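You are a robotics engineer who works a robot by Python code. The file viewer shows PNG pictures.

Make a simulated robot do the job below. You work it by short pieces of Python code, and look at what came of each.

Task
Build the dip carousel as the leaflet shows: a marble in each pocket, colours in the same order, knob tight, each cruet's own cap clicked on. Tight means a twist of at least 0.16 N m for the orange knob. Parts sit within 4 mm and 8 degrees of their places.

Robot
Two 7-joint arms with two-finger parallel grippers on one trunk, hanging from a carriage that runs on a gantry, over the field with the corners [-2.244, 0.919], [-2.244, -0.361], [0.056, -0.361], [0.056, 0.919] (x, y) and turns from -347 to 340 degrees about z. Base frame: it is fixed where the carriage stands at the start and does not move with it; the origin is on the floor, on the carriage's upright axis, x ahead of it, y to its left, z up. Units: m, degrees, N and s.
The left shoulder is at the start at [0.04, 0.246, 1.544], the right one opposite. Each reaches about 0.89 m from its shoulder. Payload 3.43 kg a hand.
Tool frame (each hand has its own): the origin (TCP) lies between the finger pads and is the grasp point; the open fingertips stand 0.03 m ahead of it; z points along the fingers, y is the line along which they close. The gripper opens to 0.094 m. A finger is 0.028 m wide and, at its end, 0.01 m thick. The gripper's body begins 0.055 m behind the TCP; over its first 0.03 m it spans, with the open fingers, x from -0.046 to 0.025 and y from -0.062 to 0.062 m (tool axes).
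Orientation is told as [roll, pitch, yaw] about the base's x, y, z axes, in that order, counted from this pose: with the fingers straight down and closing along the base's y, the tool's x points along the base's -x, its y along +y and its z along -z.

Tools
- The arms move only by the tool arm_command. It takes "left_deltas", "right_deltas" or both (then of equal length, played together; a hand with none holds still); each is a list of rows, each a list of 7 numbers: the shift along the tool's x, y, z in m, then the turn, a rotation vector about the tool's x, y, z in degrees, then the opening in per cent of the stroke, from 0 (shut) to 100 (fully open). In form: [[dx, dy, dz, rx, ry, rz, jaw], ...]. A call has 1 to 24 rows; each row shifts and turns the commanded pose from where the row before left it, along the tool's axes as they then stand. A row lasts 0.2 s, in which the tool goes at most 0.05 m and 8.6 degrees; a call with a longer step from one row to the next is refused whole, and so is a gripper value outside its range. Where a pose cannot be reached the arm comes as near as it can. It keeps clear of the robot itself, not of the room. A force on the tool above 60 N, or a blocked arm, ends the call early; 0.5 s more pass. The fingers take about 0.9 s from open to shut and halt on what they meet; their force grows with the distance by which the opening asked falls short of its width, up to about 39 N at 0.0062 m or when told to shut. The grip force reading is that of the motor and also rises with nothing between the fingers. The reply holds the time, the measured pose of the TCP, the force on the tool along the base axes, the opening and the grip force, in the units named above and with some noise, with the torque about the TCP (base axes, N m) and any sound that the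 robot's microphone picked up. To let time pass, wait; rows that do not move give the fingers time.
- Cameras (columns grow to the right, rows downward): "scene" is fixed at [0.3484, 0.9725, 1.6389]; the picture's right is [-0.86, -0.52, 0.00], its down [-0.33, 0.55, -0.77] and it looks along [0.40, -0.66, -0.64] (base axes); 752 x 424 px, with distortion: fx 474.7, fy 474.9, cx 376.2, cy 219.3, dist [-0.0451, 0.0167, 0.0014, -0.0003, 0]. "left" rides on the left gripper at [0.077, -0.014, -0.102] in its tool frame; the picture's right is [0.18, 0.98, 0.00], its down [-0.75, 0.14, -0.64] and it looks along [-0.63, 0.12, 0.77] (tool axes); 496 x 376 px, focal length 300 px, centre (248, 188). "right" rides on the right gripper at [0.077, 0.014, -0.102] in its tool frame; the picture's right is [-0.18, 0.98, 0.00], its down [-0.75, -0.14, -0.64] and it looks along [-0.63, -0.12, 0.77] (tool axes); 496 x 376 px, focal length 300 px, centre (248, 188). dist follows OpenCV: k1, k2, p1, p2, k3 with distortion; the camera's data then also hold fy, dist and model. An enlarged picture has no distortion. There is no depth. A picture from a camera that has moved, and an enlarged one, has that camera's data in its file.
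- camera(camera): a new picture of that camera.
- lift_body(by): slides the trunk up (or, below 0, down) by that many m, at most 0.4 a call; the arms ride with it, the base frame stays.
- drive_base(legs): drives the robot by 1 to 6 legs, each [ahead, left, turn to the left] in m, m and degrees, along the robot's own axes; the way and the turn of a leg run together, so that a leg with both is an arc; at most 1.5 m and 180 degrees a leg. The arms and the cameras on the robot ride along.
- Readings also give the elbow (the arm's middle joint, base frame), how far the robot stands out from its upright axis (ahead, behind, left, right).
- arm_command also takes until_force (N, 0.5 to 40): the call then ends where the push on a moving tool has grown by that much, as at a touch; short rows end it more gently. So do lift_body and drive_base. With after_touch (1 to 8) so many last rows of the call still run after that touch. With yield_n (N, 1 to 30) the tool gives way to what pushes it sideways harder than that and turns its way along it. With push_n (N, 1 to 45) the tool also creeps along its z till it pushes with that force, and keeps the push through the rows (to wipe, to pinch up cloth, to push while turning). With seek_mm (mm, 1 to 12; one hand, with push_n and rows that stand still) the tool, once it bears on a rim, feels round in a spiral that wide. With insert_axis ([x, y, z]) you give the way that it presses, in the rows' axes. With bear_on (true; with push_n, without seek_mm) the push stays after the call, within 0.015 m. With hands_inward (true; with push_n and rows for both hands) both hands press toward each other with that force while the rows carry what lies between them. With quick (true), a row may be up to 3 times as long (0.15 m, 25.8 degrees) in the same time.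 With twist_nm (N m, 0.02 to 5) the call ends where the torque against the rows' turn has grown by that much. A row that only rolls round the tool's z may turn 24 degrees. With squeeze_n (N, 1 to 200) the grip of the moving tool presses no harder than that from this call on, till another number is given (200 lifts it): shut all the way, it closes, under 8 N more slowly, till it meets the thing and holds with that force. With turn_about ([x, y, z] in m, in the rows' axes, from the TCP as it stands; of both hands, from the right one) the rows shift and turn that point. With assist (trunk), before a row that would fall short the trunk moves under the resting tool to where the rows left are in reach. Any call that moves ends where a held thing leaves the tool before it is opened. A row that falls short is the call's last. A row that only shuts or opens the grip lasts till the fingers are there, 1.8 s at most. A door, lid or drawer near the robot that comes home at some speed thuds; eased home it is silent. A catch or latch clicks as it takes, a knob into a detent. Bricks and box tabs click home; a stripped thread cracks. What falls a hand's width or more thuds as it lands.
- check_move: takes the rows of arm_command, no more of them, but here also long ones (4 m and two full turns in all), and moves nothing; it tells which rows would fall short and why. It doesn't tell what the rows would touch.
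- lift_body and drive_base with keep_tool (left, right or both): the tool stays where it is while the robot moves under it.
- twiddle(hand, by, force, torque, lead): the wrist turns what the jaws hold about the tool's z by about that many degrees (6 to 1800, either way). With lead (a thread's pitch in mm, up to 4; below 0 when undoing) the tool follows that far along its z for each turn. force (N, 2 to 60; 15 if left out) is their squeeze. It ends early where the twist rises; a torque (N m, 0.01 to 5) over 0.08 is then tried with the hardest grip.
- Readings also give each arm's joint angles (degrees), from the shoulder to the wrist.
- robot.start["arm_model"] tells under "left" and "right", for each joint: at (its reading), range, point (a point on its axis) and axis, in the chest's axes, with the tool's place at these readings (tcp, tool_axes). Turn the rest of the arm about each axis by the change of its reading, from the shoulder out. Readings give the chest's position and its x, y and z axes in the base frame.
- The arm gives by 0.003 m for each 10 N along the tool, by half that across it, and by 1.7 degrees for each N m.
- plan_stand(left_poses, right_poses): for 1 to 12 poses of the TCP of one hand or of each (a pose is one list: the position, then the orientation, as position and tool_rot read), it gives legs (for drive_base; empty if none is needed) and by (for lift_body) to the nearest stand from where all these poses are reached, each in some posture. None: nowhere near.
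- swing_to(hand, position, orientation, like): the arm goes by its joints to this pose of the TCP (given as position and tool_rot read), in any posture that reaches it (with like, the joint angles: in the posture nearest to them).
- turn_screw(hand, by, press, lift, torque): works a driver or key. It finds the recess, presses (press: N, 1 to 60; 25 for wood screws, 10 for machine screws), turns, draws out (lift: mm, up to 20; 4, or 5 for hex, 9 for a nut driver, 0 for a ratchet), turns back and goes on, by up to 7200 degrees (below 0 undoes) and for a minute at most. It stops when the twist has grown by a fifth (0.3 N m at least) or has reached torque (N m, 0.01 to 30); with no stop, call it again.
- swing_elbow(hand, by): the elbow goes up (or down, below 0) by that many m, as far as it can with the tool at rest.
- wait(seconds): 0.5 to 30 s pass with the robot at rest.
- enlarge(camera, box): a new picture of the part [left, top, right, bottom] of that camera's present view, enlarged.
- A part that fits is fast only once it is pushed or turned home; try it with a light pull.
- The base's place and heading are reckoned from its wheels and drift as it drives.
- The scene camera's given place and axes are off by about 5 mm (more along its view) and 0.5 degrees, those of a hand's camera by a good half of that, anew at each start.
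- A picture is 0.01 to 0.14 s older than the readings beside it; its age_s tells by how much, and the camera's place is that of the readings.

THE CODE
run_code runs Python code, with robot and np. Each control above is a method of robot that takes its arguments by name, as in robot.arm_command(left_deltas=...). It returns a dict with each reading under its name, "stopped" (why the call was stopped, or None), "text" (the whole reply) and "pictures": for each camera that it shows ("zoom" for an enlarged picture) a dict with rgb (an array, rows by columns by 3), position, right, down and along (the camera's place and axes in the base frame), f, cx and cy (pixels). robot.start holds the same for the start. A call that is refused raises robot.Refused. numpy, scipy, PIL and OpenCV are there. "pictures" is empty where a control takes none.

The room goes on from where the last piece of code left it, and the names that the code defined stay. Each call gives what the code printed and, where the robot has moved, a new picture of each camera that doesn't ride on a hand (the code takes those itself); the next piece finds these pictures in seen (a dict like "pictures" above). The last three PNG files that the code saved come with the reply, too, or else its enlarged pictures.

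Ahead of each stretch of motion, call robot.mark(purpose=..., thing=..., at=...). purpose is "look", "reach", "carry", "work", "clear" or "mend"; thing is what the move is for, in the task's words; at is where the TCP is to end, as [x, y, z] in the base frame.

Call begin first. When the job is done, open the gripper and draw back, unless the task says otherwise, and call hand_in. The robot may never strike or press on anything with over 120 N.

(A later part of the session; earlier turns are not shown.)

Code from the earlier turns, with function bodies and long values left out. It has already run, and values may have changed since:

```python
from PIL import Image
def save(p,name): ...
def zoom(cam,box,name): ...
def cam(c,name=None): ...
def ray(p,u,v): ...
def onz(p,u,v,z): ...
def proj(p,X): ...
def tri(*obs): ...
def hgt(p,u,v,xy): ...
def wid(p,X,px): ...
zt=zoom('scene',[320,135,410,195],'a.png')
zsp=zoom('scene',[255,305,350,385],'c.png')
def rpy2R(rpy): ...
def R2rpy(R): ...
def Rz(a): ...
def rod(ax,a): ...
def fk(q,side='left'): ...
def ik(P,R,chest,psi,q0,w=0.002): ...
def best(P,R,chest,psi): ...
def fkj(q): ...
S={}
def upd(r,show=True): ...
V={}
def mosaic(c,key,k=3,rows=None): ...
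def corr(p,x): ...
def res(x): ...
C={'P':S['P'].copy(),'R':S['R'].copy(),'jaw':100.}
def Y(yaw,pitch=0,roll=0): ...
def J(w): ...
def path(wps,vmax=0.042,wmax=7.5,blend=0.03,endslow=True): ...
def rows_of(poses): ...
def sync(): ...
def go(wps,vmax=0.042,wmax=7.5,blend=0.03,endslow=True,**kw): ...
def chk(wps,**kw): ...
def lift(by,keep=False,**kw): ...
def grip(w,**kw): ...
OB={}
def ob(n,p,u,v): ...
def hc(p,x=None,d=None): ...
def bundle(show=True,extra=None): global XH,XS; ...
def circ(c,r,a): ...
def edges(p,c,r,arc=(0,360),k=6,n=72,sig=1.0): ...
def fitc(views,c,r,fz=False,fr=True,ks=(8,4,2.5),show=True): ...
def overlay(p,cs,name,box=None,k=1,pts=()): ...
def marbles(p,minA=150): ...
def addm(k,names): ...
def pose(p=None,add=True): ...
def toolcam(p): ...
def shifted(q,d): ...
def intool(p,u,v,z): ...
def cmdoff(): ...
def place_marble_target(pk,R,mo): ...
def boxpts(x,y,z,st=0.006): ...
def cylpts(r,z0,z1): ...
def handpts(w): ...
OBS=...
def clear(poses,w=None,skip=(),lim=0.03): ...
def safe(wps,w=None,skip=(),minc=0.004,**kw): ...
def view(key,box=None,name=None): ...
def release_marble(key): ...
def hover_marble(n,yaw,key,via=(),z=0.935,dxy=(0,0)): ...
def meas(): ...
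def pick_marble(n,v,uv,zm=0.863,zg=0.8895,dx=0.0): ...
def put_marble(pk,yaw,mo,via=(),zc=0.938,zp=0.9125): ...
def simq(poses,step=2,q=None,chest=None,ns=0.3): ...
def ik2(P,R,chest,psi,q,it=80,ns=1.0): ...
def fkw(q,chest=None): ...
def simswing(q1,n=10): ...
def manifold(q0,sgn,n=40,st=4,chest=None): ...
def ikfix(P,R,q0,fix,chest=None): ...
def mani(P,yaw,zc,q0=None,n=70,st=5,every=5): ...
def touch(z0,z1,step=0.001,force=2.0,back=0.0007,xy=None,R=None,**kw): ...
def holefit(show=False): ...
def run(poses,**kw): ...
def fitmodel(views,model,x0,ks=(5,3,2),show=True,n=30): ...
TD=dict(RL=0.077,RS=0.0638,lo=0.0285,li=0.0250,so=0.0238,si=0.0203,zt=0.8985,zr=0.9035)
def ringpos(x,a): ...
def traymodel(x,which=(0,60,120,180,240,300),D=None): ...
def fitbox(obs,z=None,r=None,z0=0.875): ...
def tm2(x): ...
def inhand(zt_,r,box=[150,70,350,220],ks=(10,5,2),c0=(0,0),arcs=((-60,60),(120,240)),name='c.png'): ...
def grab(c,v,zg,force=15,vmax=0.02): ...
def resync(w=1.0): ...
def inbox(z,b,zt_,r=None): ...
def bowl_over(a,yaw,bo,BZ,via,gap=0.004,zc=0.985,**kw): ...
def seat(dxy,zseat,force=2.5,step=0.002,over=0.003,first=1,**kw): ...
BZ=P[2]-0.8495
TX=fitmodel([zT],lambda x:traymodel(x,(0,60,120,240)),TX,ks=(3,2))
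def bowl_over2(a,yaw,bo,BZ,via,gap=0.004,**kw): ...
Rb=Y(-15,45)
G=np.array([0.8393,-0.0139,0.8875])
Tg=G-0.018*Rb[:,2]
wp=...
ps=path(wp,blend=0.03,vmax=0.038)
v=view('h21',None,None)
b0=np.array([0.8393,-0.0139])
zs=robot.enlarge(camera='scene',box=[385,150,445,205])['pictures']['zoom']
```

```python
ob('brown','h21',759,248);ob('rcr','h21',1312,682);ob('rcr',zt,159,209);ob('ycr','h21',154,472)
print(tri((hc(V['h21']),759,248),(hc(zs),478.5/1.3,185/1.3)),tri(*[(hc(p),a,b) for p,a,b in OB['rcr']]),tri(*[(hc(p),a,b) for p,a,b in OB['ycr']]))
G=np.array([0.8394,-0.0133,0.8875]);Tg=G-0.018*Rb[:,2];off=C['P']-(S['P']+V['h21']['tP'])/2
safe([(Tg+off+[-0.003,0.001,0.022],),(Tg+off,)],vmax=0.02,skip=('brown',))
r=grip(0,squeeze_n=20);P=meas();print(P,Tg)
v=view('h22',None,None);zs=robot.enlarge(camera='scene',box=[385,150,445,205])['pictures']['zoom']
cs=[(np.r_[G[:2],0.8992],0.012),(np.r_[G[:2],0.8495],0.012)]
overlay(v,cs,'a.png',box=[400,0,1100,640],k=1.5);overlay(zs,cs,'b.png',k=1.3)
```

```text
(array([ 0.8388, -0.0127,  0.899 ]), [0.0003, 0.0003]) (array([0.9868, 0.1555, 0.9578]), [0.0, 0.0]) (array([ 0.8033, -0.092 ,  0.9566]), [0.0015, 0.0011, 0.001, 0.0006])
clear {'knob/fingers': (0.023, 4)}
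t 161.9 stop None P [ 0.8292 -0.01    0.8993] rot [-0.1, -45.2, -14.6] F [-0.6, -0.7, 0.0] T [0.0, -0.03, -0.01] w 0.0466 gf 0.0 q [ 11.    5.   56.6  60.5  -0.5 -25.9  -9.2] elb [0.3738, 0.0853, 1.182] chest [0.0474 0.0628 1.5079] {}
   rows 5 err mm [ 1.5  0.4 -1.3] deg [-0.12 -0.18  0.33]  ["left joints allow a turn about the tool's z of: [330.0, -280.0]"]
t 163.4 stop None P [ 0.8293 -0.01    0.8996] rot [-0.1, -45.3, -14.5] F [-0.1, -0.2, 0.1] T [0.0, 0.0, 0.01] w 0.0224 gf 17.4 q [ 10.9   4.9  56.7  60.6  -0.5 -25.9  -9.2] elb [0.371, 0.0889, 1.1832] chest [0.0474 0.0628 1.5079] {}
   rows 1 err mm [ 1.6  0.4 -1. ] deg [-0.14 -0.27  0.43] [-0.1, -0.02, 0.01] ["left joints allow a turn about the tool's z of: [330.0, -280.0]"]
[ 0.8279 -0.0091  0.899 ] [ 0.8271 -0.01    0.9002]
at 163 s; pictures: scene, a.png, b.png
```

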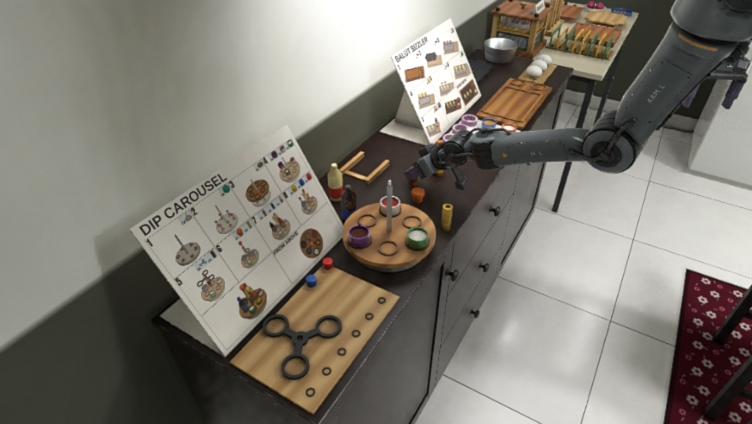

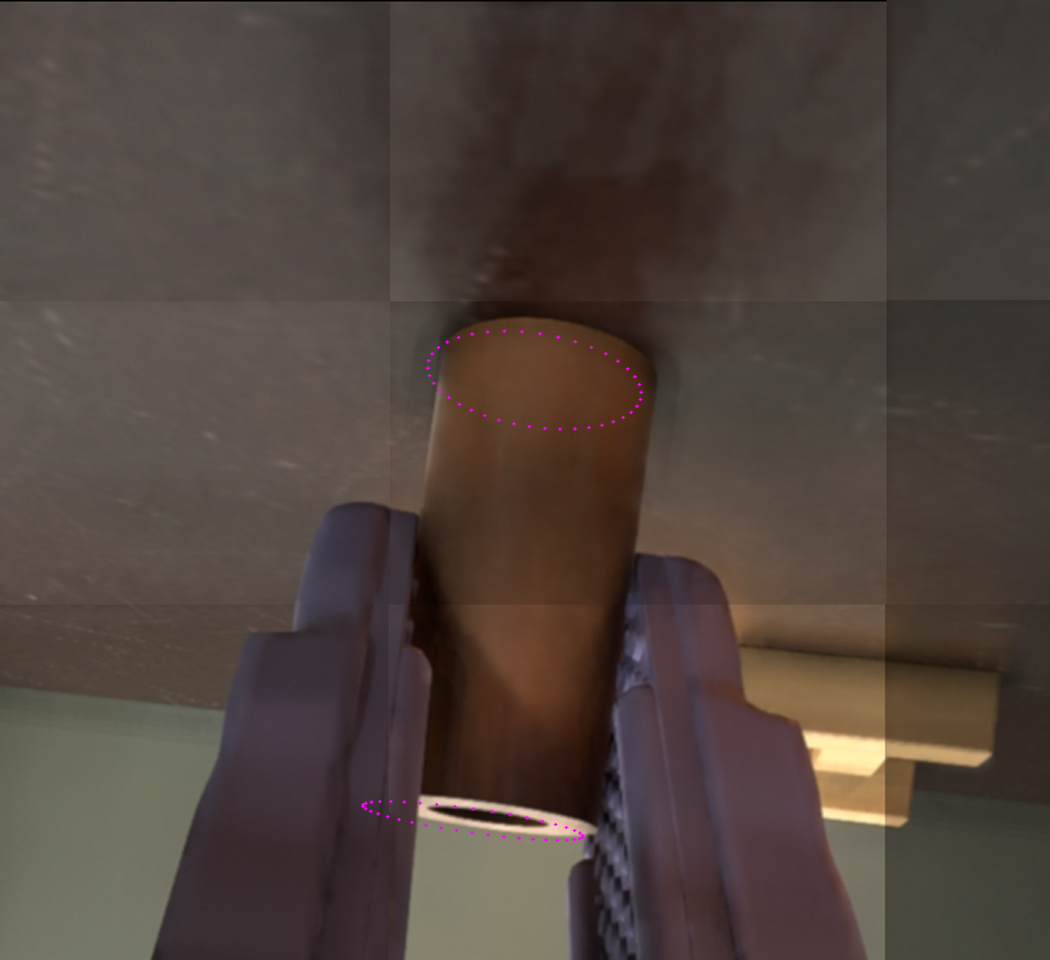

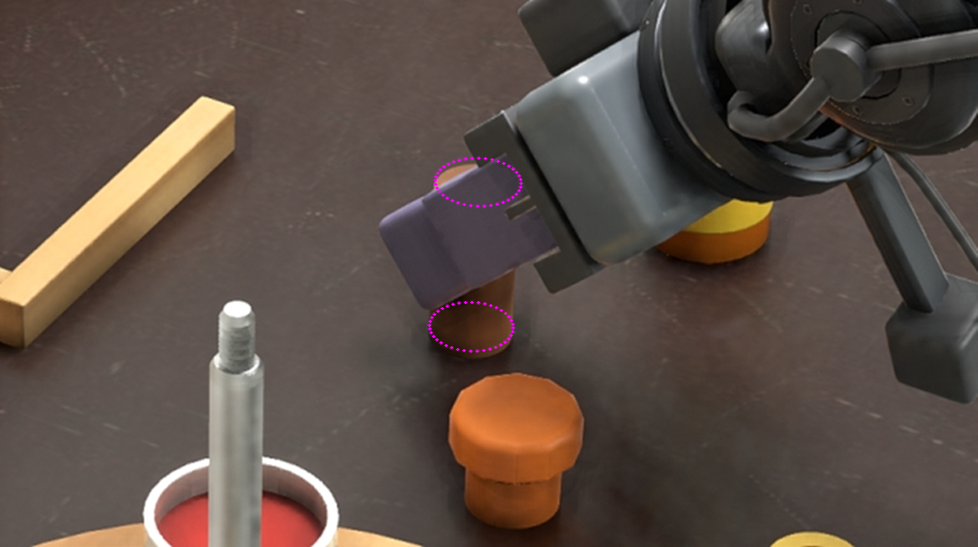

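```python
del OBS['brown'];resync(0.7)
POST=np.array([0.7682,0.2468]);fw=np.array([np.cos(np.radians(-15)),np.sin(np.radians(-15))]);t=POST-0.0118*fw
robot.mark(purpose='carry',thing='brown spacer',at=[float(t[0]),float(t[1]),0.948])
safe([(C['P']+[0,0.002,0.05],),([0.80,0.09,1.10],),([t[0]+0.004,t[1]-0.02,1.118],),([t[0],t[1],1.0965],)],w=0.024,blend=0.03,vmax=0.038)
def look2(boxh,boxs,cs,kh=2,ks=1.4):
    v=robot.enlarge(camera='left',box=boxh)['pictures']['zoom'];v['tP'],v['tR']=pose(v);zs=robot.enlarge(camera='scene',box=boxs)['pictures']['zoom']
    overlay(v,cs,'a.png',k=kh);overlay(zs,cs,'b.png',k=ks);print(v['tP'],S['P']);return v,zs
v,zs=look2([190,20,330,126],[368,158,412,192],[])
```

```text
clear {'post/fingers': (0.0233, 11)}
t 166.3 stop None P [0.7562 0.2479 1.0963] rot [0.2, -45.0, -14.9] F [-0.9, 0.4, 0.5] T [0.02, -0.01, -0.01] w 0.0224 gf 17.8 q [ 14.1   5.2 111.1 102.3 -70.7 -63.5   8.3] elb [0.3732, 0.0975, 1.1792] chest [0.0475 0.0641 1.5063] {}
   rows 12 err mm [-0.6 -2.  -0.2] deg [ 0.14 -0.04  0.24]  ["left joints allow a turn about the tool's z of: [240.0, -360.0]"]
[0.7555 0.2489 1.0954] [0.7562 0.2479 1.0963]
at 166 s; pictures: scene, a.png, b.png
```

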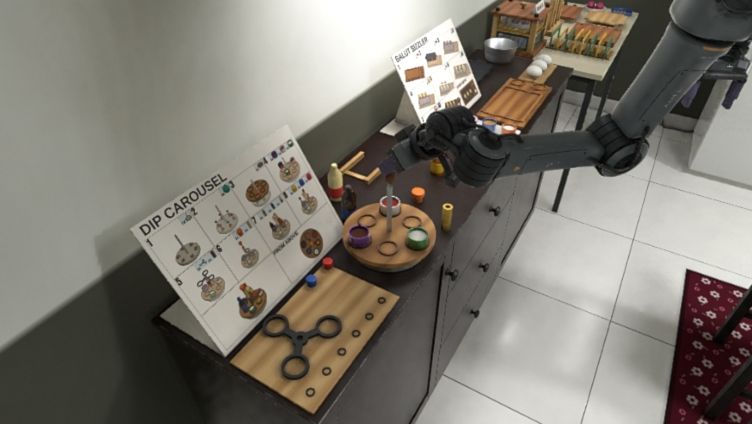

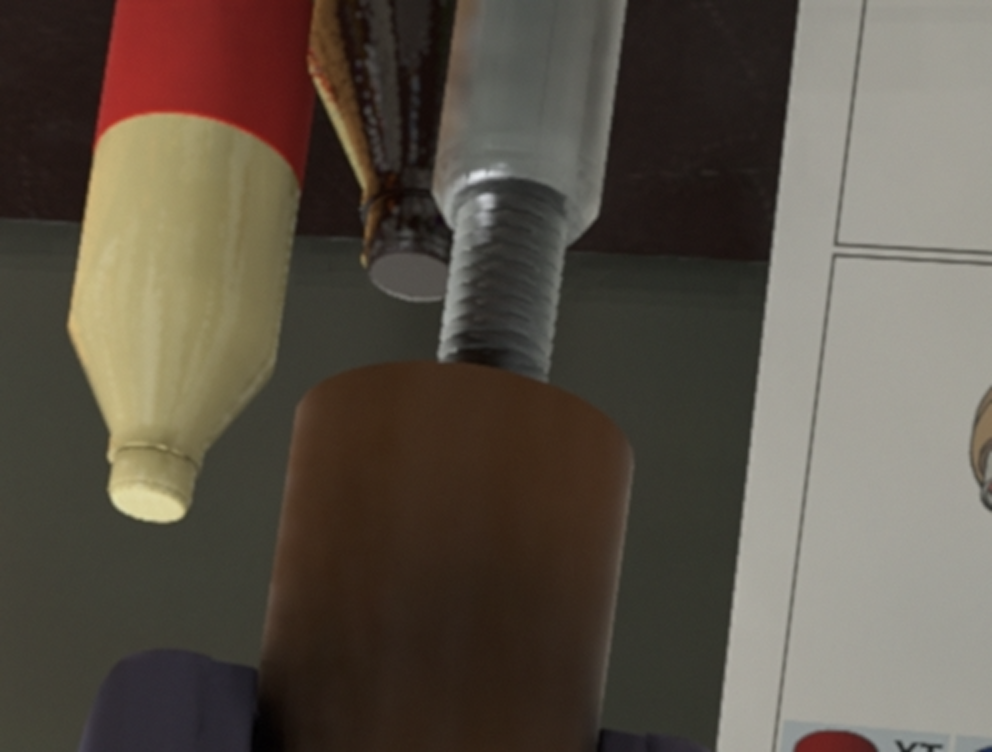

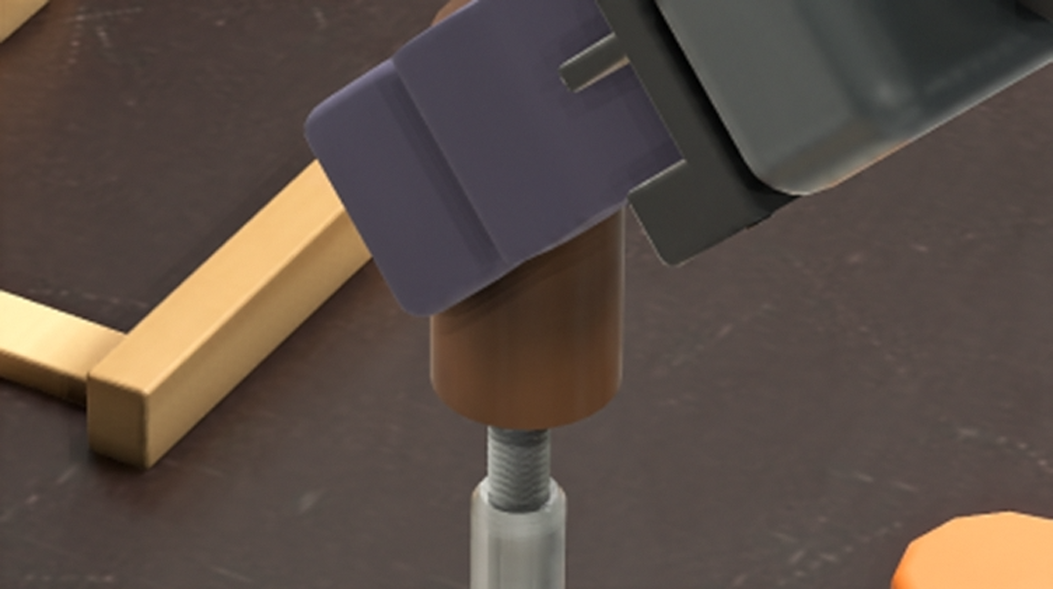

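```python
def azim(p,k,pts):
    q=hc(p);a=[np.arctan2(*ray(q,(u+.5)/k-.5,(v_+.5)/k-.5)[1][1::-1]) for u,v_ in pts];return q['position'][:2],np.mean(a),abs(a[1]-a[0])/2
def axis2(*obs):
    A=[];b=[]
    for o,a,h in obs: n=np.array([-np.sin(a),np.cos(a)]);A.append(n);b.append(n@o)
    X=np.linalg.lstsq(np.array(A),np.array(b),rcond=None)[0];print('  axis',X,'r',[round(np.linalg.norm(X-o)*np.sin(h),4) for o,a,h in obs]);return X
Xp=axis2(azim(v,2,[(447,100),(613,100)]),azim(zs,1.4,[(471,560),(565,560)]))
Xt=axis2(azim(v,2,[(447,300),(558,300)]),azim(zs,1.4,[(488,460),(550,460)]))
Xs=axis2(azim(v,2,[(282,500),(629,500)]),azim(zs,1.4,[(430,370),(622,370)]))
print((Xp-Xs)*1000,(Xt-Xs)*1000)
```

```text
axis [0.7678 0.2473] r [np.float64(0.0059), np.float64(0.006)]
  axis [0.7678 0.2472] r [np.float64(0.0039), np.float64(0.0039)]
  axis [0.7677 0.2458] r [np.float64(0.0121), np.float64(0.012)]
[0.0709 1.502 ] [0.0907 1.4133]
at 166 s; pictures: none, as the robot has not moved
```

```python
xy=C['P'][:2]+[0.0001,0.0015];z0=C['P'][2]
ps=[(np.r_[xy,z0-d],C['R'],0) for d in (0.0005,0.003,0.007,0.011,0.015,0.018,0.021,0.025,0.030)]
r=run(ps,until_force=3)
v,zs=look2([190,20,330,126],[368,168,412,202],[])
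```

```text
t 168.6 stop None P [0.7555 0.2504 1.0662] rot [0.2, -45.0, -14.9] F [-0.1, 0.3, 0.4] T [0.0, 0.02, 0.02] w 0.0224 gf 17.5 q [ 11.8   2.9 109.2  99.1 -62.3 -59.3   1.6] elb [0.3561, 0.1023, 1.1731] chest [0.0474 0.0641 1.5063] {}
   rows 9 err mm [-1.4 -1.  -0.3] deg [ 0.14 -0.04  0.24]  ["left joints allow a turn about the tool's z of: [240.0, -360.0]"]
[0.7562 0.2506 1.0675] [0.7555 0.2504 1.0662]
at 169 s; pictures: scene, a.png, b.png
```

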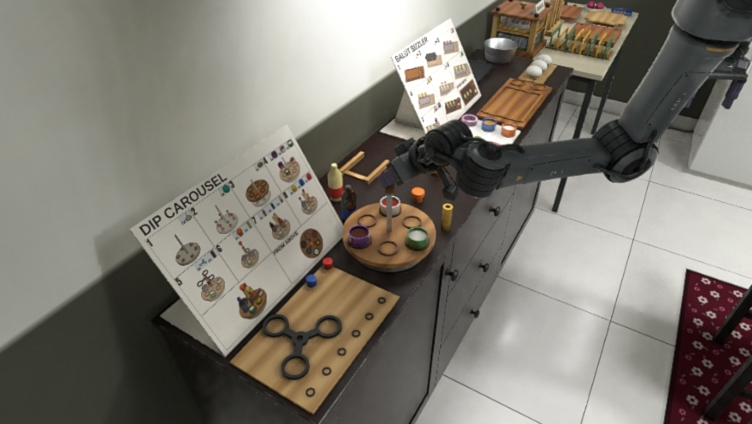

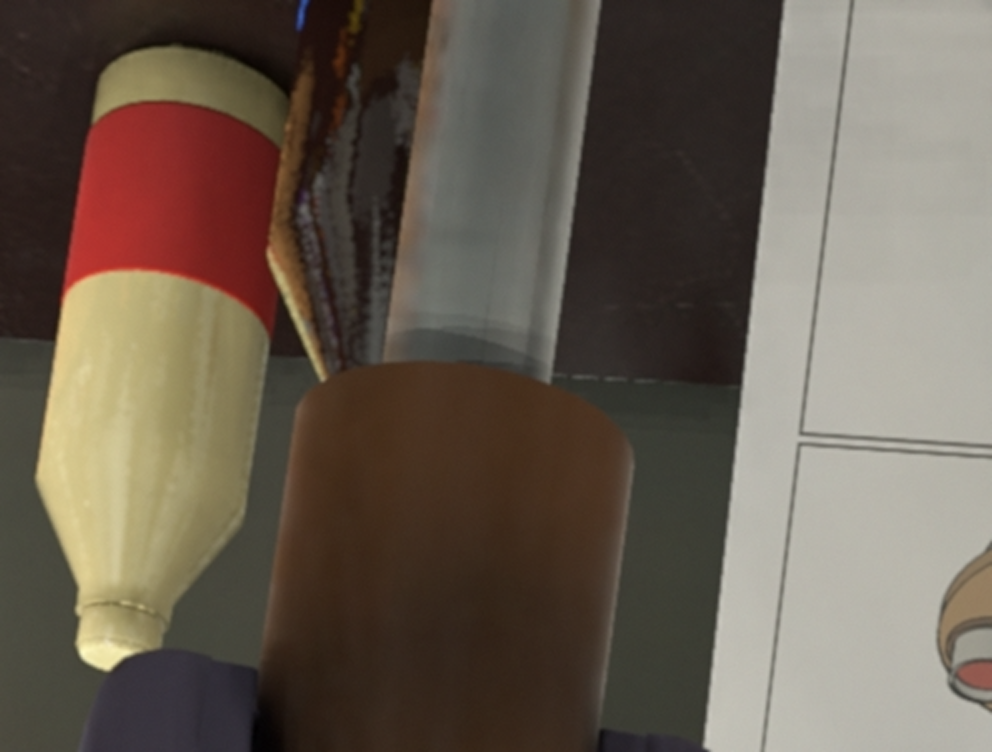

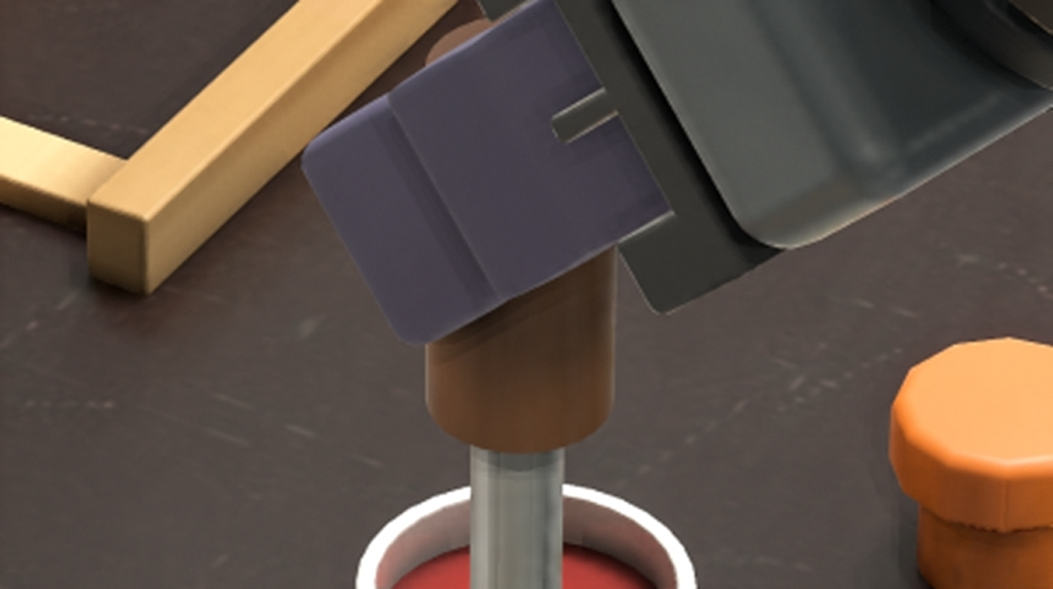

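```python
r=lift(-0.107,until_force=5)
if not r['stopped']:
    d=seat((0,0),0.8990+0.0497,force=3,first=0,step=0.0025)
v,zs=look2([150,0,370,166],[350,190,440,262],[])
```

```text
t 175.9 stop None P [0.7568 0.2493 0.9606] rot [0.2, -45.0, -14.9] F [-0.4, 0.1, -0.1] T [0.03, 0.01, 0.01] w 0.0224 gf 17.6 q [ 12.3   3.  109.6  99.1 -62.3 -59.7   1. ] elb [0.3568, 0.098, 1.0647] chest [0.0489 0.0633 1.3994] {}
   err mm [-0.1 -2.1  1.1]
t 177.7 stop stopped in row 6 (left hand): the force on the tool changed by as much as was asked; the commanded pose now lies on the row's line, as far along as the tool got P [0.7568 0.25   0.9495] rot [0.1, -45.0, -14.9] F [-0.4, 0.3, -0.2] T [0.0, -0.04, 0.0] w 0.0224 gf 17.5 q [ 11.4   2.2 108.7  97.7 -59.4 -58.   -1.1] elb [0.3514, 0.1025, 1.0671] chest [0.0489 0.0633 1.3994] {}
    ["left joints allow a turn about the tool's z of: [240.0, -360.0]"]
seat: z 0.9496 expected 0.9487
[0.7553 0.2504 0.9497] [0.7568 0.25   0.9495]
at 178 s; pictures: scene, a.png, b.png
```

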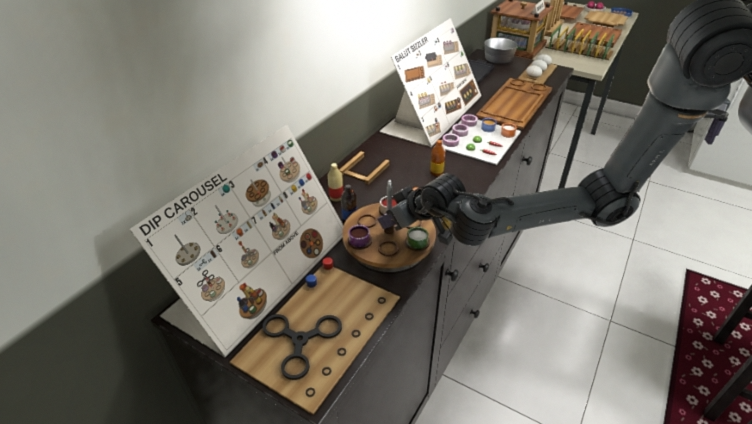

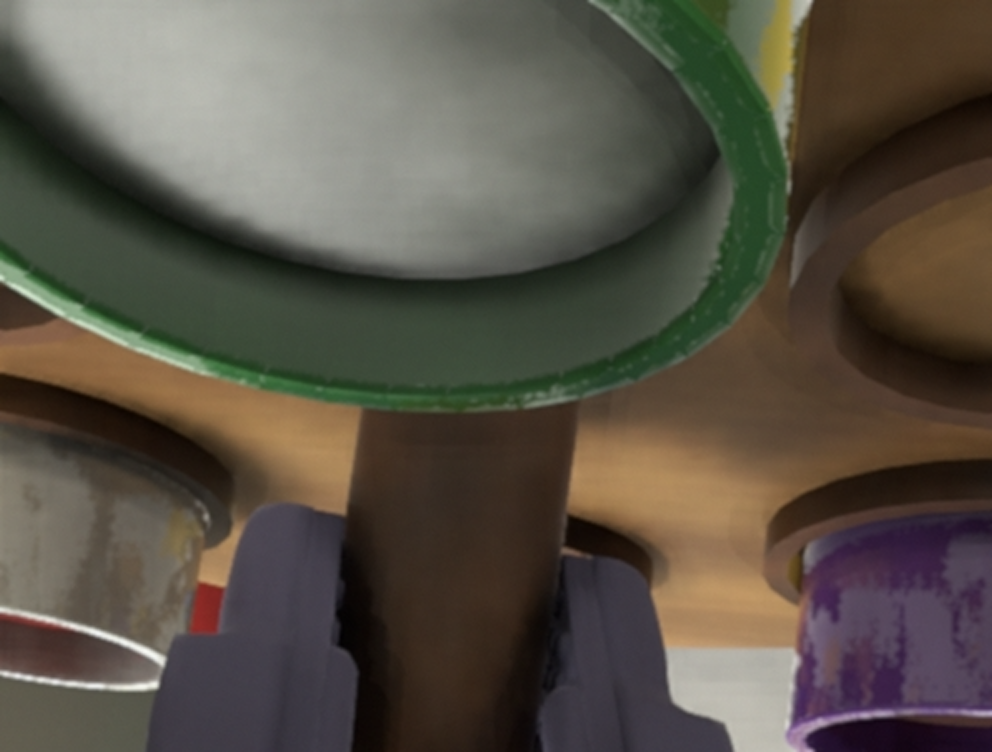

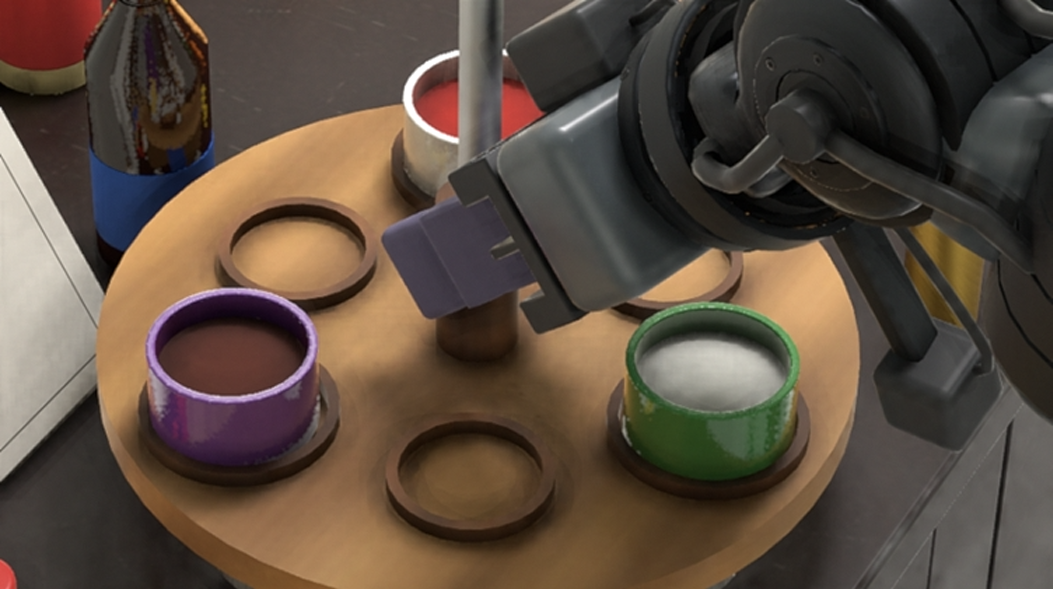

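```python
SD=dict(R=0.062,ro=0.0268,ri=0.0205,z=0.8640)
def spidermodel(x,z=None):
    z=SD['z'] if z is None else z
    if len(x)>3: SD.update(R=x[3],ro=x[4],ri=x[5])
    M=[(np.array([x[0],x[1],z]),0.0065,'near')]
    for a in (0,120,240):
        t=np.radians(a+x[2]);c=np.array([x[0]+SD['R']*np.cos(t),x[1]+SD['R']*np.sin(t),z]);M+=[(c,SD['ro'],'far'),(c,SD['ri'],'near')]
    return M
x=fitmodel([V['h11'],V['h10'],zsp],spidermodel,[0.7786,0.5783,0,0.062,0.0268,0.0205],ks=(8,5,3));SX=x[:3]
overlay(V['h11'],[(c,r) for c,r,_ in spidermodel(SX)],'c.png',box=[0,0,800,760])
rc=spidermodel(SX)[5][0];print(rc)
robot.mark(purpose='clear',thing='brown spacer',at=[0.715,0.262,0.995])
grip(0.046);resync(0.7)
OBS['spacer']=(*POST,0.012,0.9495)
robot.mark(purpose='reach',thing='three-ring holder',at=[float(rc[0]),float(rc[1]),0.887])
wp=[(C['P']-0.05*C['R'][:,2]-0.01*np.r_[fw,0],),([0.70,0.37,0.985],Y(12,25),J(0.06)),([rc[0],rc[1],0.932],Y(60+SX[2]),J(0.07))]
ps=path(wp,blend=0.025,vmax=0.038);simq(ps,step=3)
safe(wp,blend=0.025,vmax=0.038)
v=view('h23',None,None);overlay(v,[(c,r) for c,r,_ in spidermodel(SX)],'a.png')
```

```text
fit [ 0.779   0.5782 -0.1424  0.062   0.0265  0.0204] med 0.14 n 468
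[0.7479 0.5246 0.864 ]
t 178.5 stop None P [0.7555 0.2506 0.9497] rot [0.1, -45.0, -14.9] F [0.5, 0.6, -0.4] T [-0.01, -0.01, 0.01] w 0.0461 gf 0.2 q [ 11.3   2.3 108.9  97.6 -59.7 -57.9  -1. ] elb [0.3514, 0.1025, 1.0671] chest [0.0489 0.0633 1.3994] {}
   rows 1 err mm [-1.4 -0.8  0.2] deg [ 0.07 -0.02  0.17] [-0.16, 0.06, 0.07] ["left joints allow a turn about the tool's z of: [240.0, -360.0]"]
0 [0.742 0.255 0.961] [ 11.   2. 111. 101. -67. -59.   5.] 0.0 0.0 elb [0.35 0.1  1.07] j5 [0.54  0.315 1.077]
3 [0.707 0.31  0.985] [  4.   5. 112. 105. -80. -67.  32.] 0.0 0.0 elb [0.35 0.15 1.06] j5 [0.53  0.361 1.126]
6 [0.703 0.378 0.981] [  6.  15. 117.  97. -78. -87.  38.] 0.0 0.0 elb [0.4  0.16 1.08] j5 [0.561 0.392 1.134]
9 [0.722 0.44  0.961] [ -3.  22. 113.  81. -57. -90.  43.] 0.0 0.0 elb [0.42 0.23 1.1 ] j5 [0.604 0.436 1.129]
12 [0.741 0.503 0.939] [-13.  34. 112.  56. -40. -89.  49.] 0.0 0.0 elb [0.45 0.29 1.14] j5 [0.653 0.491 1.126]
14 [0.748 0.525 0.932] [-18.  40. 113.  43. -33. -86.  49.] 0.0 0.0 elb [0.47 0.32 1.18] j5 [0.671 0.51  1.127]
clear {'post/box': (0.027, 0), 'post/fingers': (0.0155, 1), 'gbowl/fingers': (0.0249, 1), 'wbowl/fingers': (0.0299, 0), 'pbowl/fingers': (0.0223, 0), 'spacer/fingers': (0.0099, 0)}
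t 182.2 stop None P [0.7461 0.5226 0.9318] rot [-0.1, 0.0, 60.0] F [0.4, 0.6, 0.6] T [0.0, -0.02, 0.04] w 0.0735 gf 0.0 q [-40.2  55.6  95.9  11.9 -64.2 -49.9  87.9] elb [0.5054, 0.3606, 1.2737] chest [0.0488 0.0633 1.3994] {}
   rows 15 err mm [-1.8 -2.  -0.2] deg [-0.05 -0.09  0.14]  ["left joints allow a turn about the tool's z of: [260.0, -220.0]"]
at 182 s; pictures: scene, c.png, a.png
```

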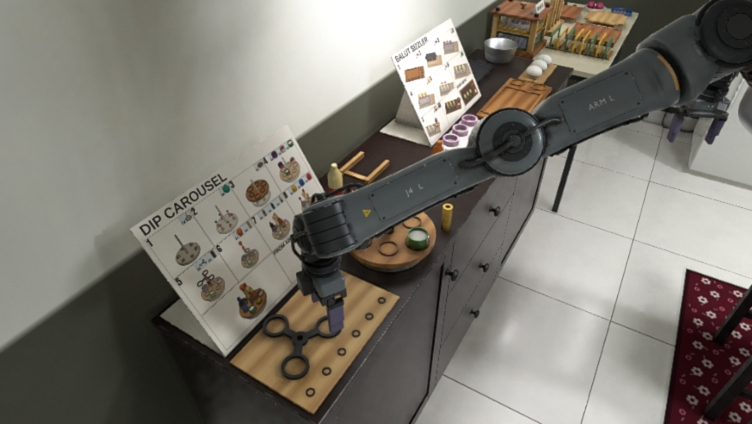

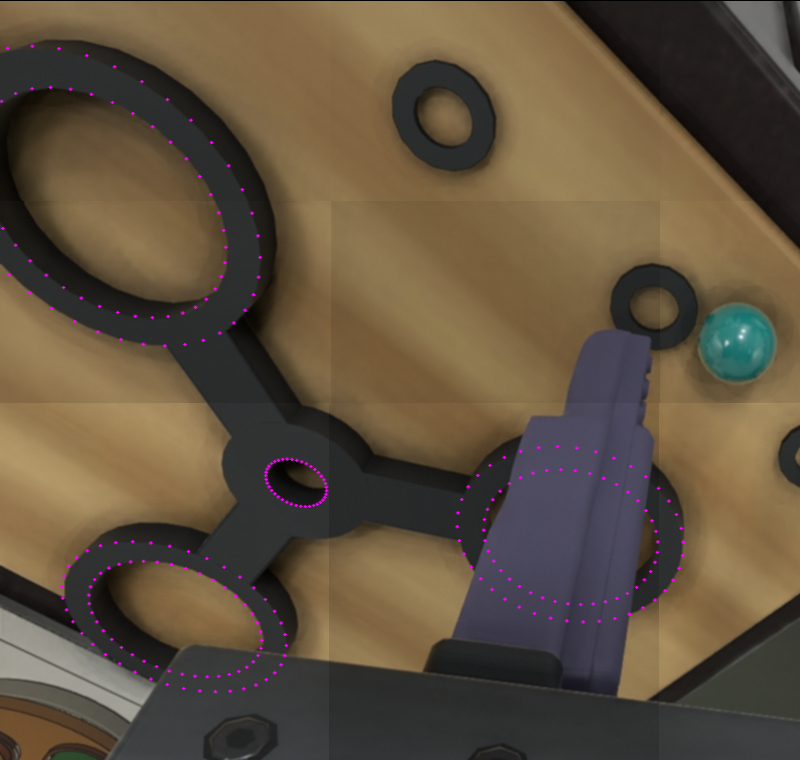

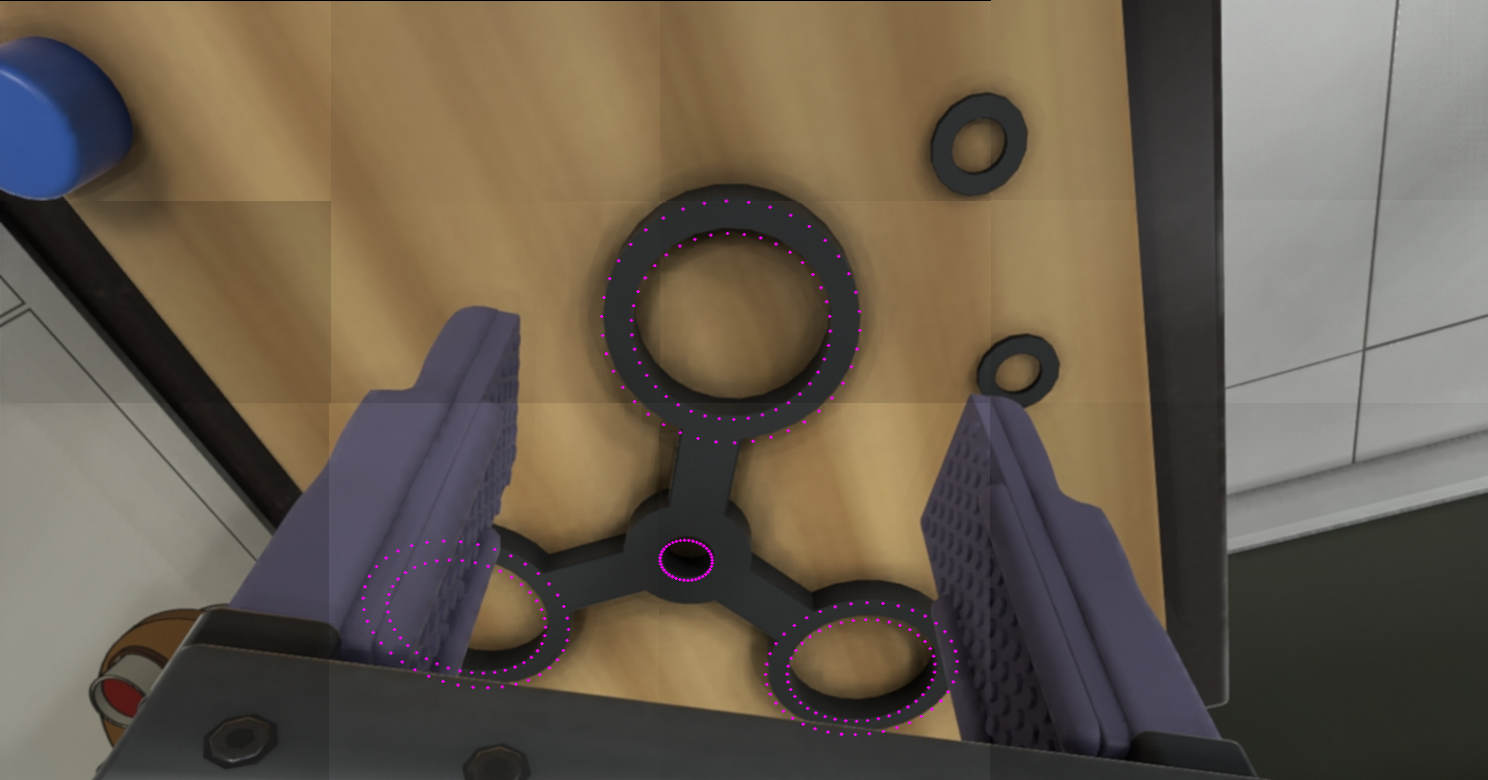

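```python
v=V['h23'];x=fitmodel([v],spidermodel,SX,ks=(5,3,2));rc=spidermodel(x)[5][0];print(v['tR'].T@(rc-v['tP']),v['tR'].T@(np.r_[x[:2],0.864]-v['tP']))
P0=(2*v['tP']+S['P'])/3*0+v['tP']
r=upd(robot.swing_elbow(hand='left',by=-0.09));print((S['P']-C['P'])*1000)
v=view('h24',None,None);x=fitmodel([v],spidermodel,x,ks=(5,3,2));rc=spidermodel(x)[5][0];d=v['tR'].T@(rc-v['tP']);print(d)
```

```text
fit [ 0.7782  0.5771 -0.0105] med 0.11 n 190
[ 0.0009 -0.0014  0.0677] [-0.0611 -0.0012  0.0677]
t 183.6 stop None P [0.7474 0.5235 0.9324] rot [-0.1, 0.0, 60.0] F [0.5, 0.7, -0.5] T [-0.01, 0.01, -0.04] w 0.0705 gf 0.0 q [-21.   41.9 113.9  39.2 -42.6 -83.2  58.9] elb [0.4677, 0.3296, 1.1858] chest [0.0489 0.0635 1.3995] {}
[-0.4599 -1.0932  0.4   ]
fit [0.7781 0.5771 0.0058] med 0.12 n 185
[ 0.0013 -0.0009  0.0678]
at 184 s; pictures: scene, 647_zoom.png, 648_zoom.png, 649_zoom.png
```

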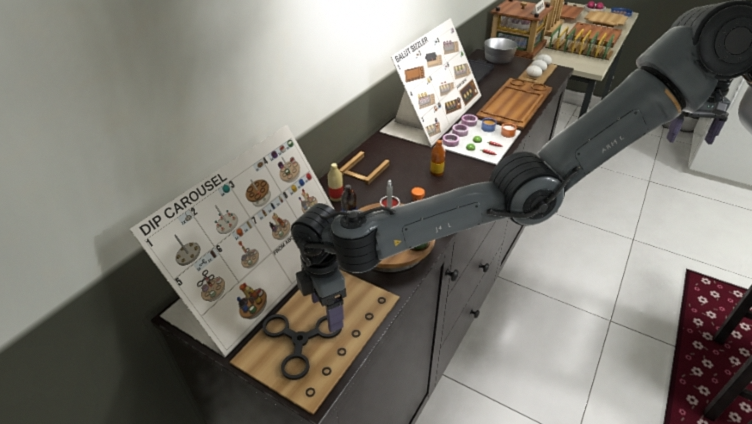

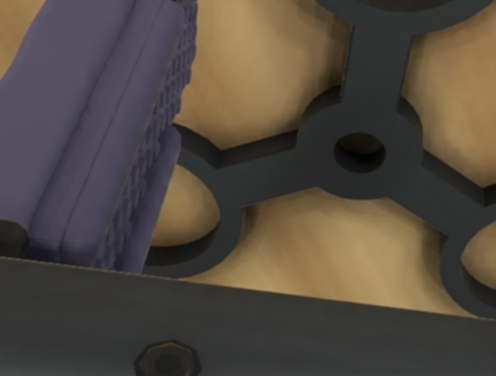

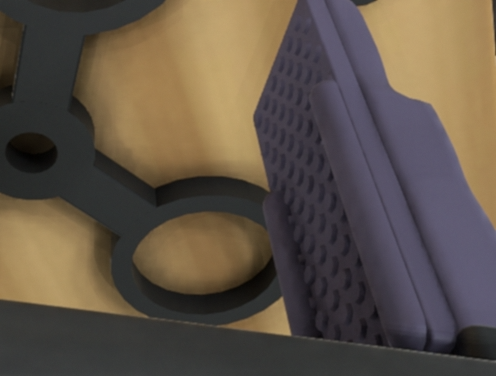

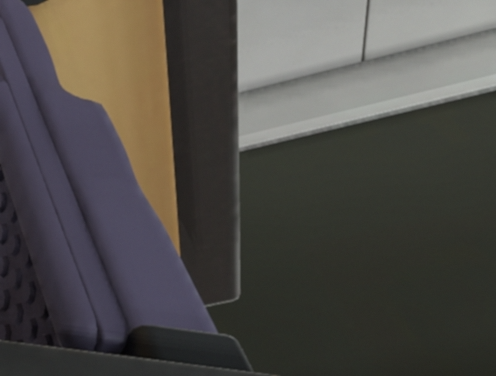

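```python
t=C['P']+C['R']@np.array([0.0013,-0.001,0]);dz=C['P'][2]-(S['P'][2]+v['tP'][2])/2
safe([([t[0],t[1],0.903+dz],None,J(0.066)),([t[0],t[1],0.888+dz],)],vmax=0.018)
r=grip(0,squeeze_n=200);P=meas();print(P);SZ=P[2]-0.864
v=view('h25',None,None);x=fitmodel([v],spidermodel,x,ks=(8,4,2));hub=v['tR'].T@(np.r_[x[:2],v['tP'][2]-SZ]-v['tP']);print(hub,x[2]-R2rpy(v['tR'])[2]+60)
overlay(v,[(c,r) for c,r,_ in spidermodel(x)],'a.png')
```

```text
clear {}
t 185.0 stop None P [0.747  0.5209 0.8882] rot [0.0, 0.1, 60.0] F [-0.4, 0.1, 0.7] T [0.01, 0.02, 0.01] w 0.0661 gf 0.0 q [-22.7  43.6 108.9  28.9 -34.7 -73.5  53.9] elb [0.4777, 0.3318, 1.1932] chest [0.0488 0.0632 1.3995] {}
   rows 4 err mm [-1.1 -2.1  0.3] deg [-0.09  0.05  0.14]  ["left joints allow a turn about the tool's z of: [240.0, -200.0]"]
t 186.4 stop None P [0.7472 0.5208 0.8882] rot [-0.1, 0.1, 60.0] F [0.9, -0.2, 0.4] T [0.02, 0.0, -0.02] w 0.0506 gf 39.7 q [-22.7  43.5 108.9  29.  -34.7 -73.5  53.9] elb [0.4777, 0.3318, 1.1932] chest [0.0489 0.0633 1.3995] {}
   rows 1 err mm [-0.9 -2.2  0.3] deg [-0.14 -0.04  0.14] [0.02, -0.01, -0.18] ["left joints allow a turn about the tool's z of: [240.0, -200.0]"]
[0.7471 0.5218 0.8884]
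fit [0.7793 0.5784 0.207 ] med 0.12 n 94
[-0.0644  0.0001  0.0242] 0.3339368140097818
at 186 s; pictures: scene, a.png
```

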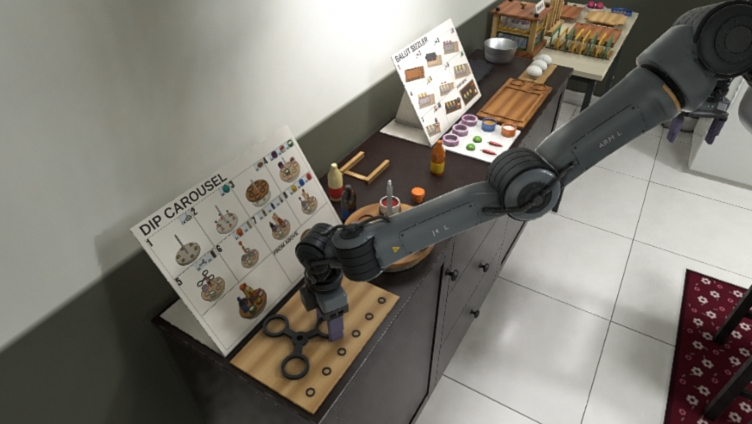

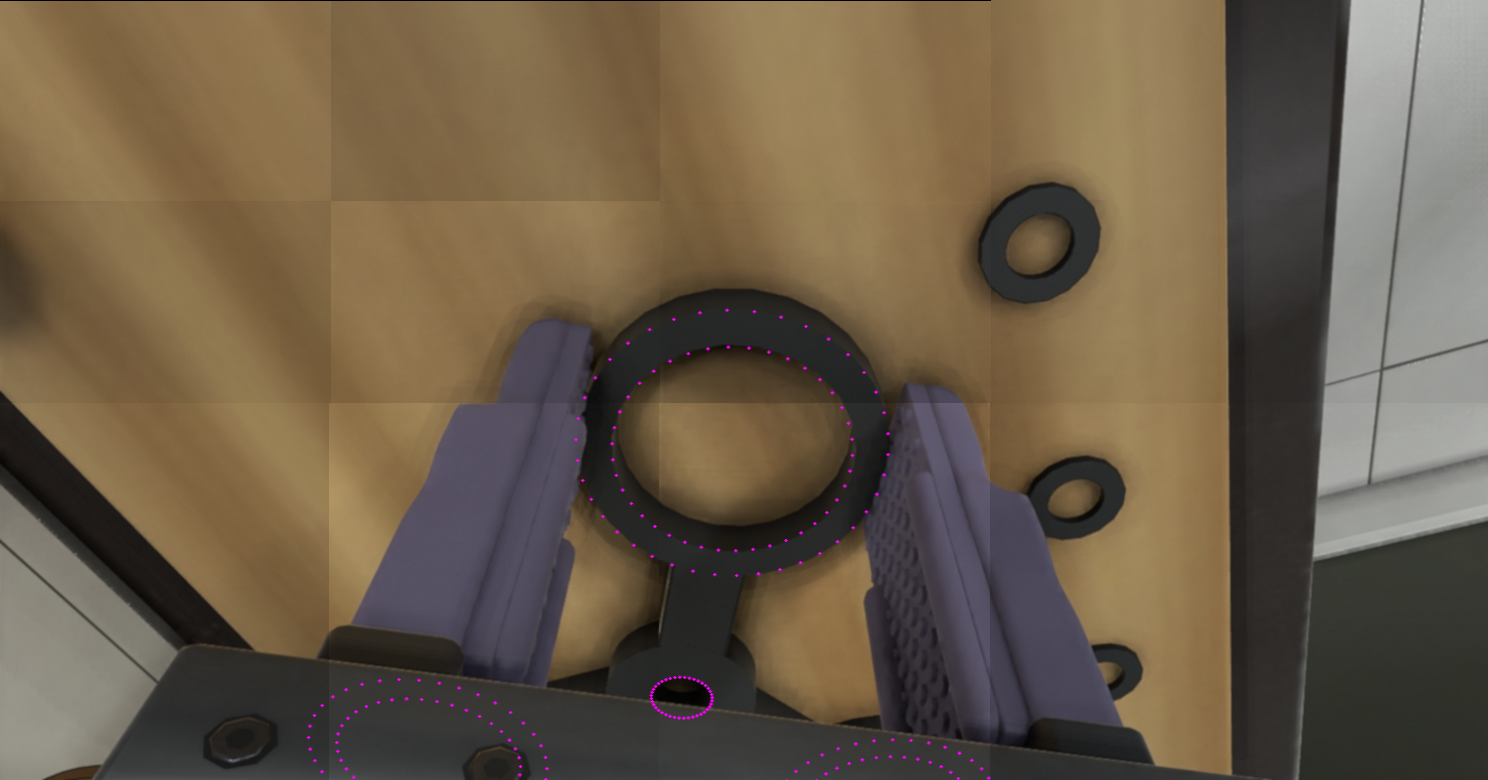

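```python
robot.mark(purpose='carry',thing='three-ring holder',at=[0.735,0.192,0.982])
lift(0.208);resync(0.7)
v2=view('h26',None,None)
a=V['h25']['rgb'][250:760,480:1000];b=v2['rgb'][250:760,480:1000];Image.fromarray(np.hstack([a,b])).save('a.png')
zT=robot.enlarge(camera='scene',box=[338,197,440,275])['pictures']['zoom'];TX=fitmodel([zT],lambda x:traymodel(x,(0,120,240)),TX,ks=(3,2));overlay(zT,[(c,r) for c,r,_ in traymodel(TX)],'b.png',k=1.5)
R=Y(60+TX[2]-0.3);t=POST-(R@hub)[:2];print(t)
wp=[([t[0]+0.002,t[1]+0.03,1.102],R),([t[0],t[1],1.0805],R)]
simq(path(wp,vmax=0.032));chk(wp,vmax=0.032)
```

```text
t 189.6 stop None P [0.7464 0.5204 1.096 ] rot [-0.1, 0.1, 60.0] F [0.3, 0.1, -0.7] T [-0.04, 0.02, 0.0] w 0.0506 gf 38.6 q [-22.3  43.2 109.2  30.  -34.8 -74.3  53.9] elb [0.4737, 0.3323, 1.4017] chest [0.0483 0.0646 1.6057] {}
   err mm [-1.7 -2.6  0.1]
fit [ 0.768   0.2483 -1.6748] med 0.14 n 186
[0.7342 0.1921]
0 [0.746 0.506 1.096] [-20.  40. 108.  37. -38. -77.  58.] 0.0 0.0 elb [0.47 0.32 1.38] j5 [0.67  0.503 1.304]
2 [0.744 0.442 1.098] [-11.  32. 104.  53. -45. -86.  67.] 0.0 0.0 elb [0.45 0.28 1.34] j5 [0.666 0.452 1.294]
4 [0.741 0.379 1.099] [ -4.  25. 100.  65. -48. -91.  72.] 0.0 0.0 elb [0.43 0.23 1.31] j5 [0.665 0.396 1.287]
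6 [0.739 0.315 1.1  ] [  2.  20.  95.  74. -48. -95.  75.] 0.0 0.0 elb [0.42 0.19 1.3 ] j5 [0.665 0.337 1.283]
8 [0.737 0.252 1.101] [  5.  15.  89.  80. -46. -97.  79.] 0.0 0.0 elb [0.41 0.16 1.29] j5 [0.665 0.279 1.282]
10 [0.735 0.2   1.086] [  5.  12.  82.  81. -43. -95.  84.] 0.0 0.0 elb [0.39 0.15 1.28] j5 [0.664 0.234 1.269]
11 [0.734 0.192 1.08 ] [  5.  12.  80.  81. -42. -94.  84.] 0.0 0.0 elb [0.39 0.15 1.28] j5 [0.664 0.227 1.265]
every row is in reach
at 190 s; pictures: scene, a.png, b.png
```

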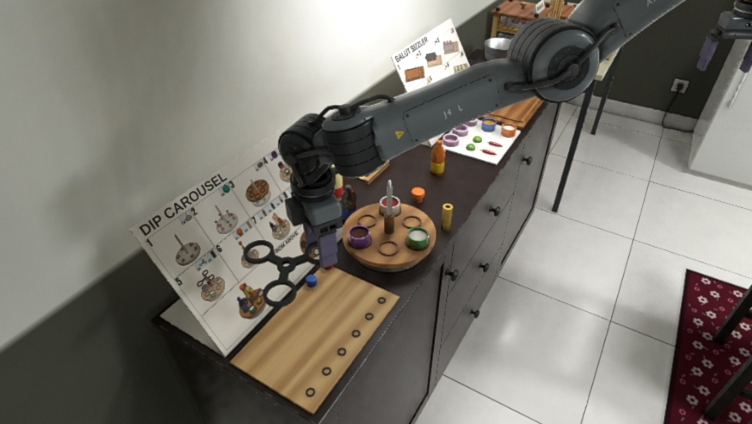

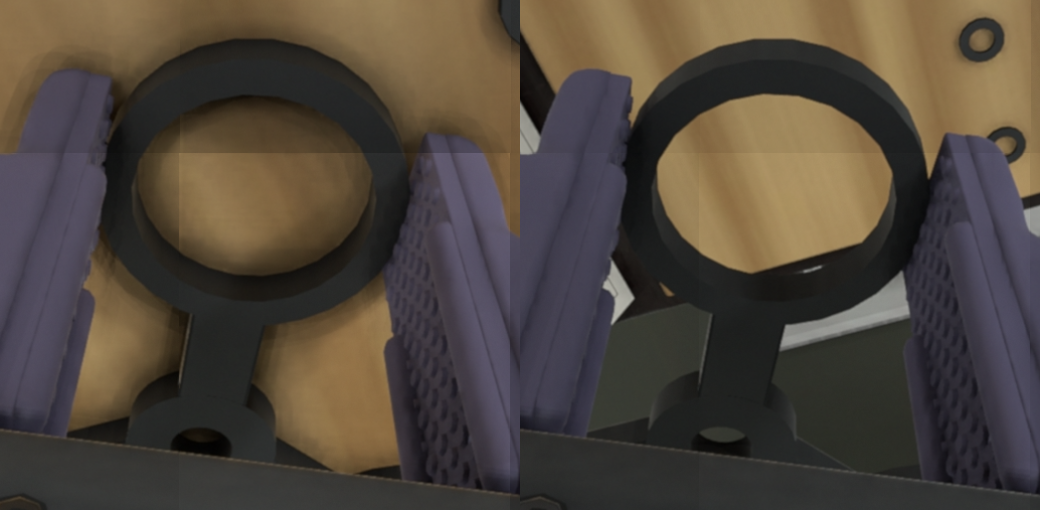

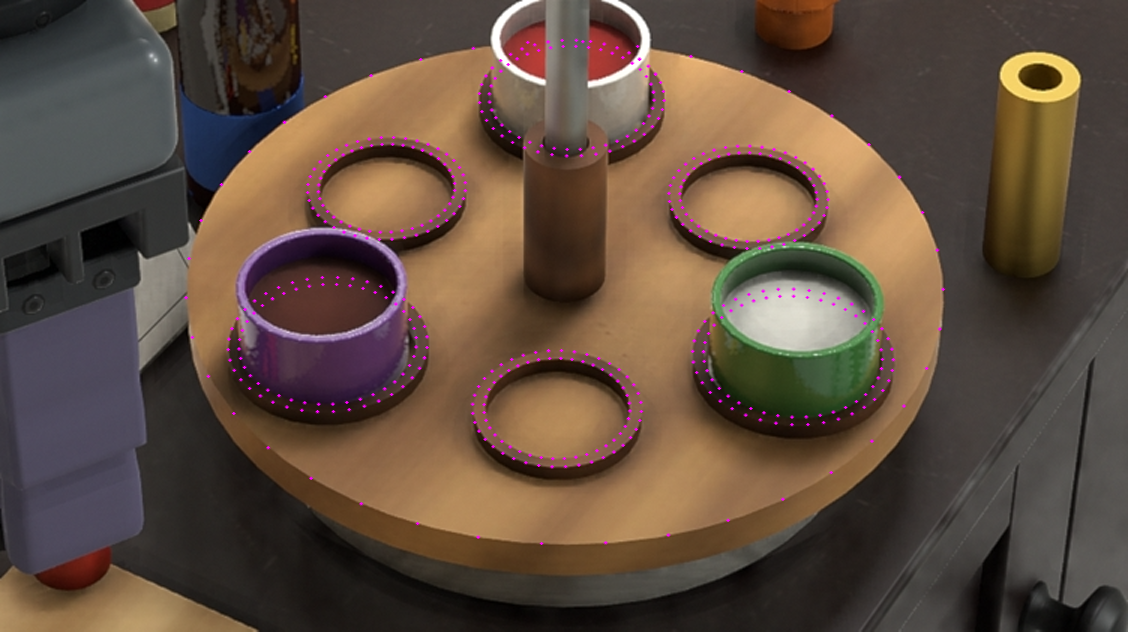

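```python
POST=np.array([0.768,0.2472]);t=POST-(R@hub)[:2]
go([([t[0]+0.001,t[1]+0.025,1.10],R),([t[0],t[1],1.0805],R)],vmax=0.032,blend=0.02)
v,zs=look2([160,130,300,245],[350,150,440,215],[])
Image.fromarray(zs['rgb'].astype('uint8')).save('b.png')
x=fitmodel([zs],lambda x:spidermodel(x,S['P'][2]-SZ),[*POST,TX[2]],ks=(8,4,2));overlay(zs,[(c,r) for c,r,_ in spidermodel(x,S['P'][2]-SZ)],'b.png',k=1.8,pts=[[*POST,1.0415]])
```

```text
t 192.3 stop None P [0.734  0.1899 1.0819] rot [0.0, 0.2, 58.4] F [-0.4, 0.8, -0.5] T [-0.03, -0.02, -0.01] w 0.0506 gf 38.8 q [  4.6  11.7  79.3  80.4 -40.2 -93.8  83.3] elb [0.3909, 0.1493, 1.284] chest [0.0483 0.0628 1.6067] {}
   rows 12 err mm [ 0.  -2.6  1.4] deg [-0.17  0.11  0.37]  ["left joints allow a turn about the tool's z of: [290.0, -190.0]"]
[0.7354 0.1913 1.0812] [0.734  0.1899 1.0819]
fit [ 0.7667  0.2482 -1.5543] med 0.14 n 182
at 192 s; pictures: scene, a.png, b.png
```

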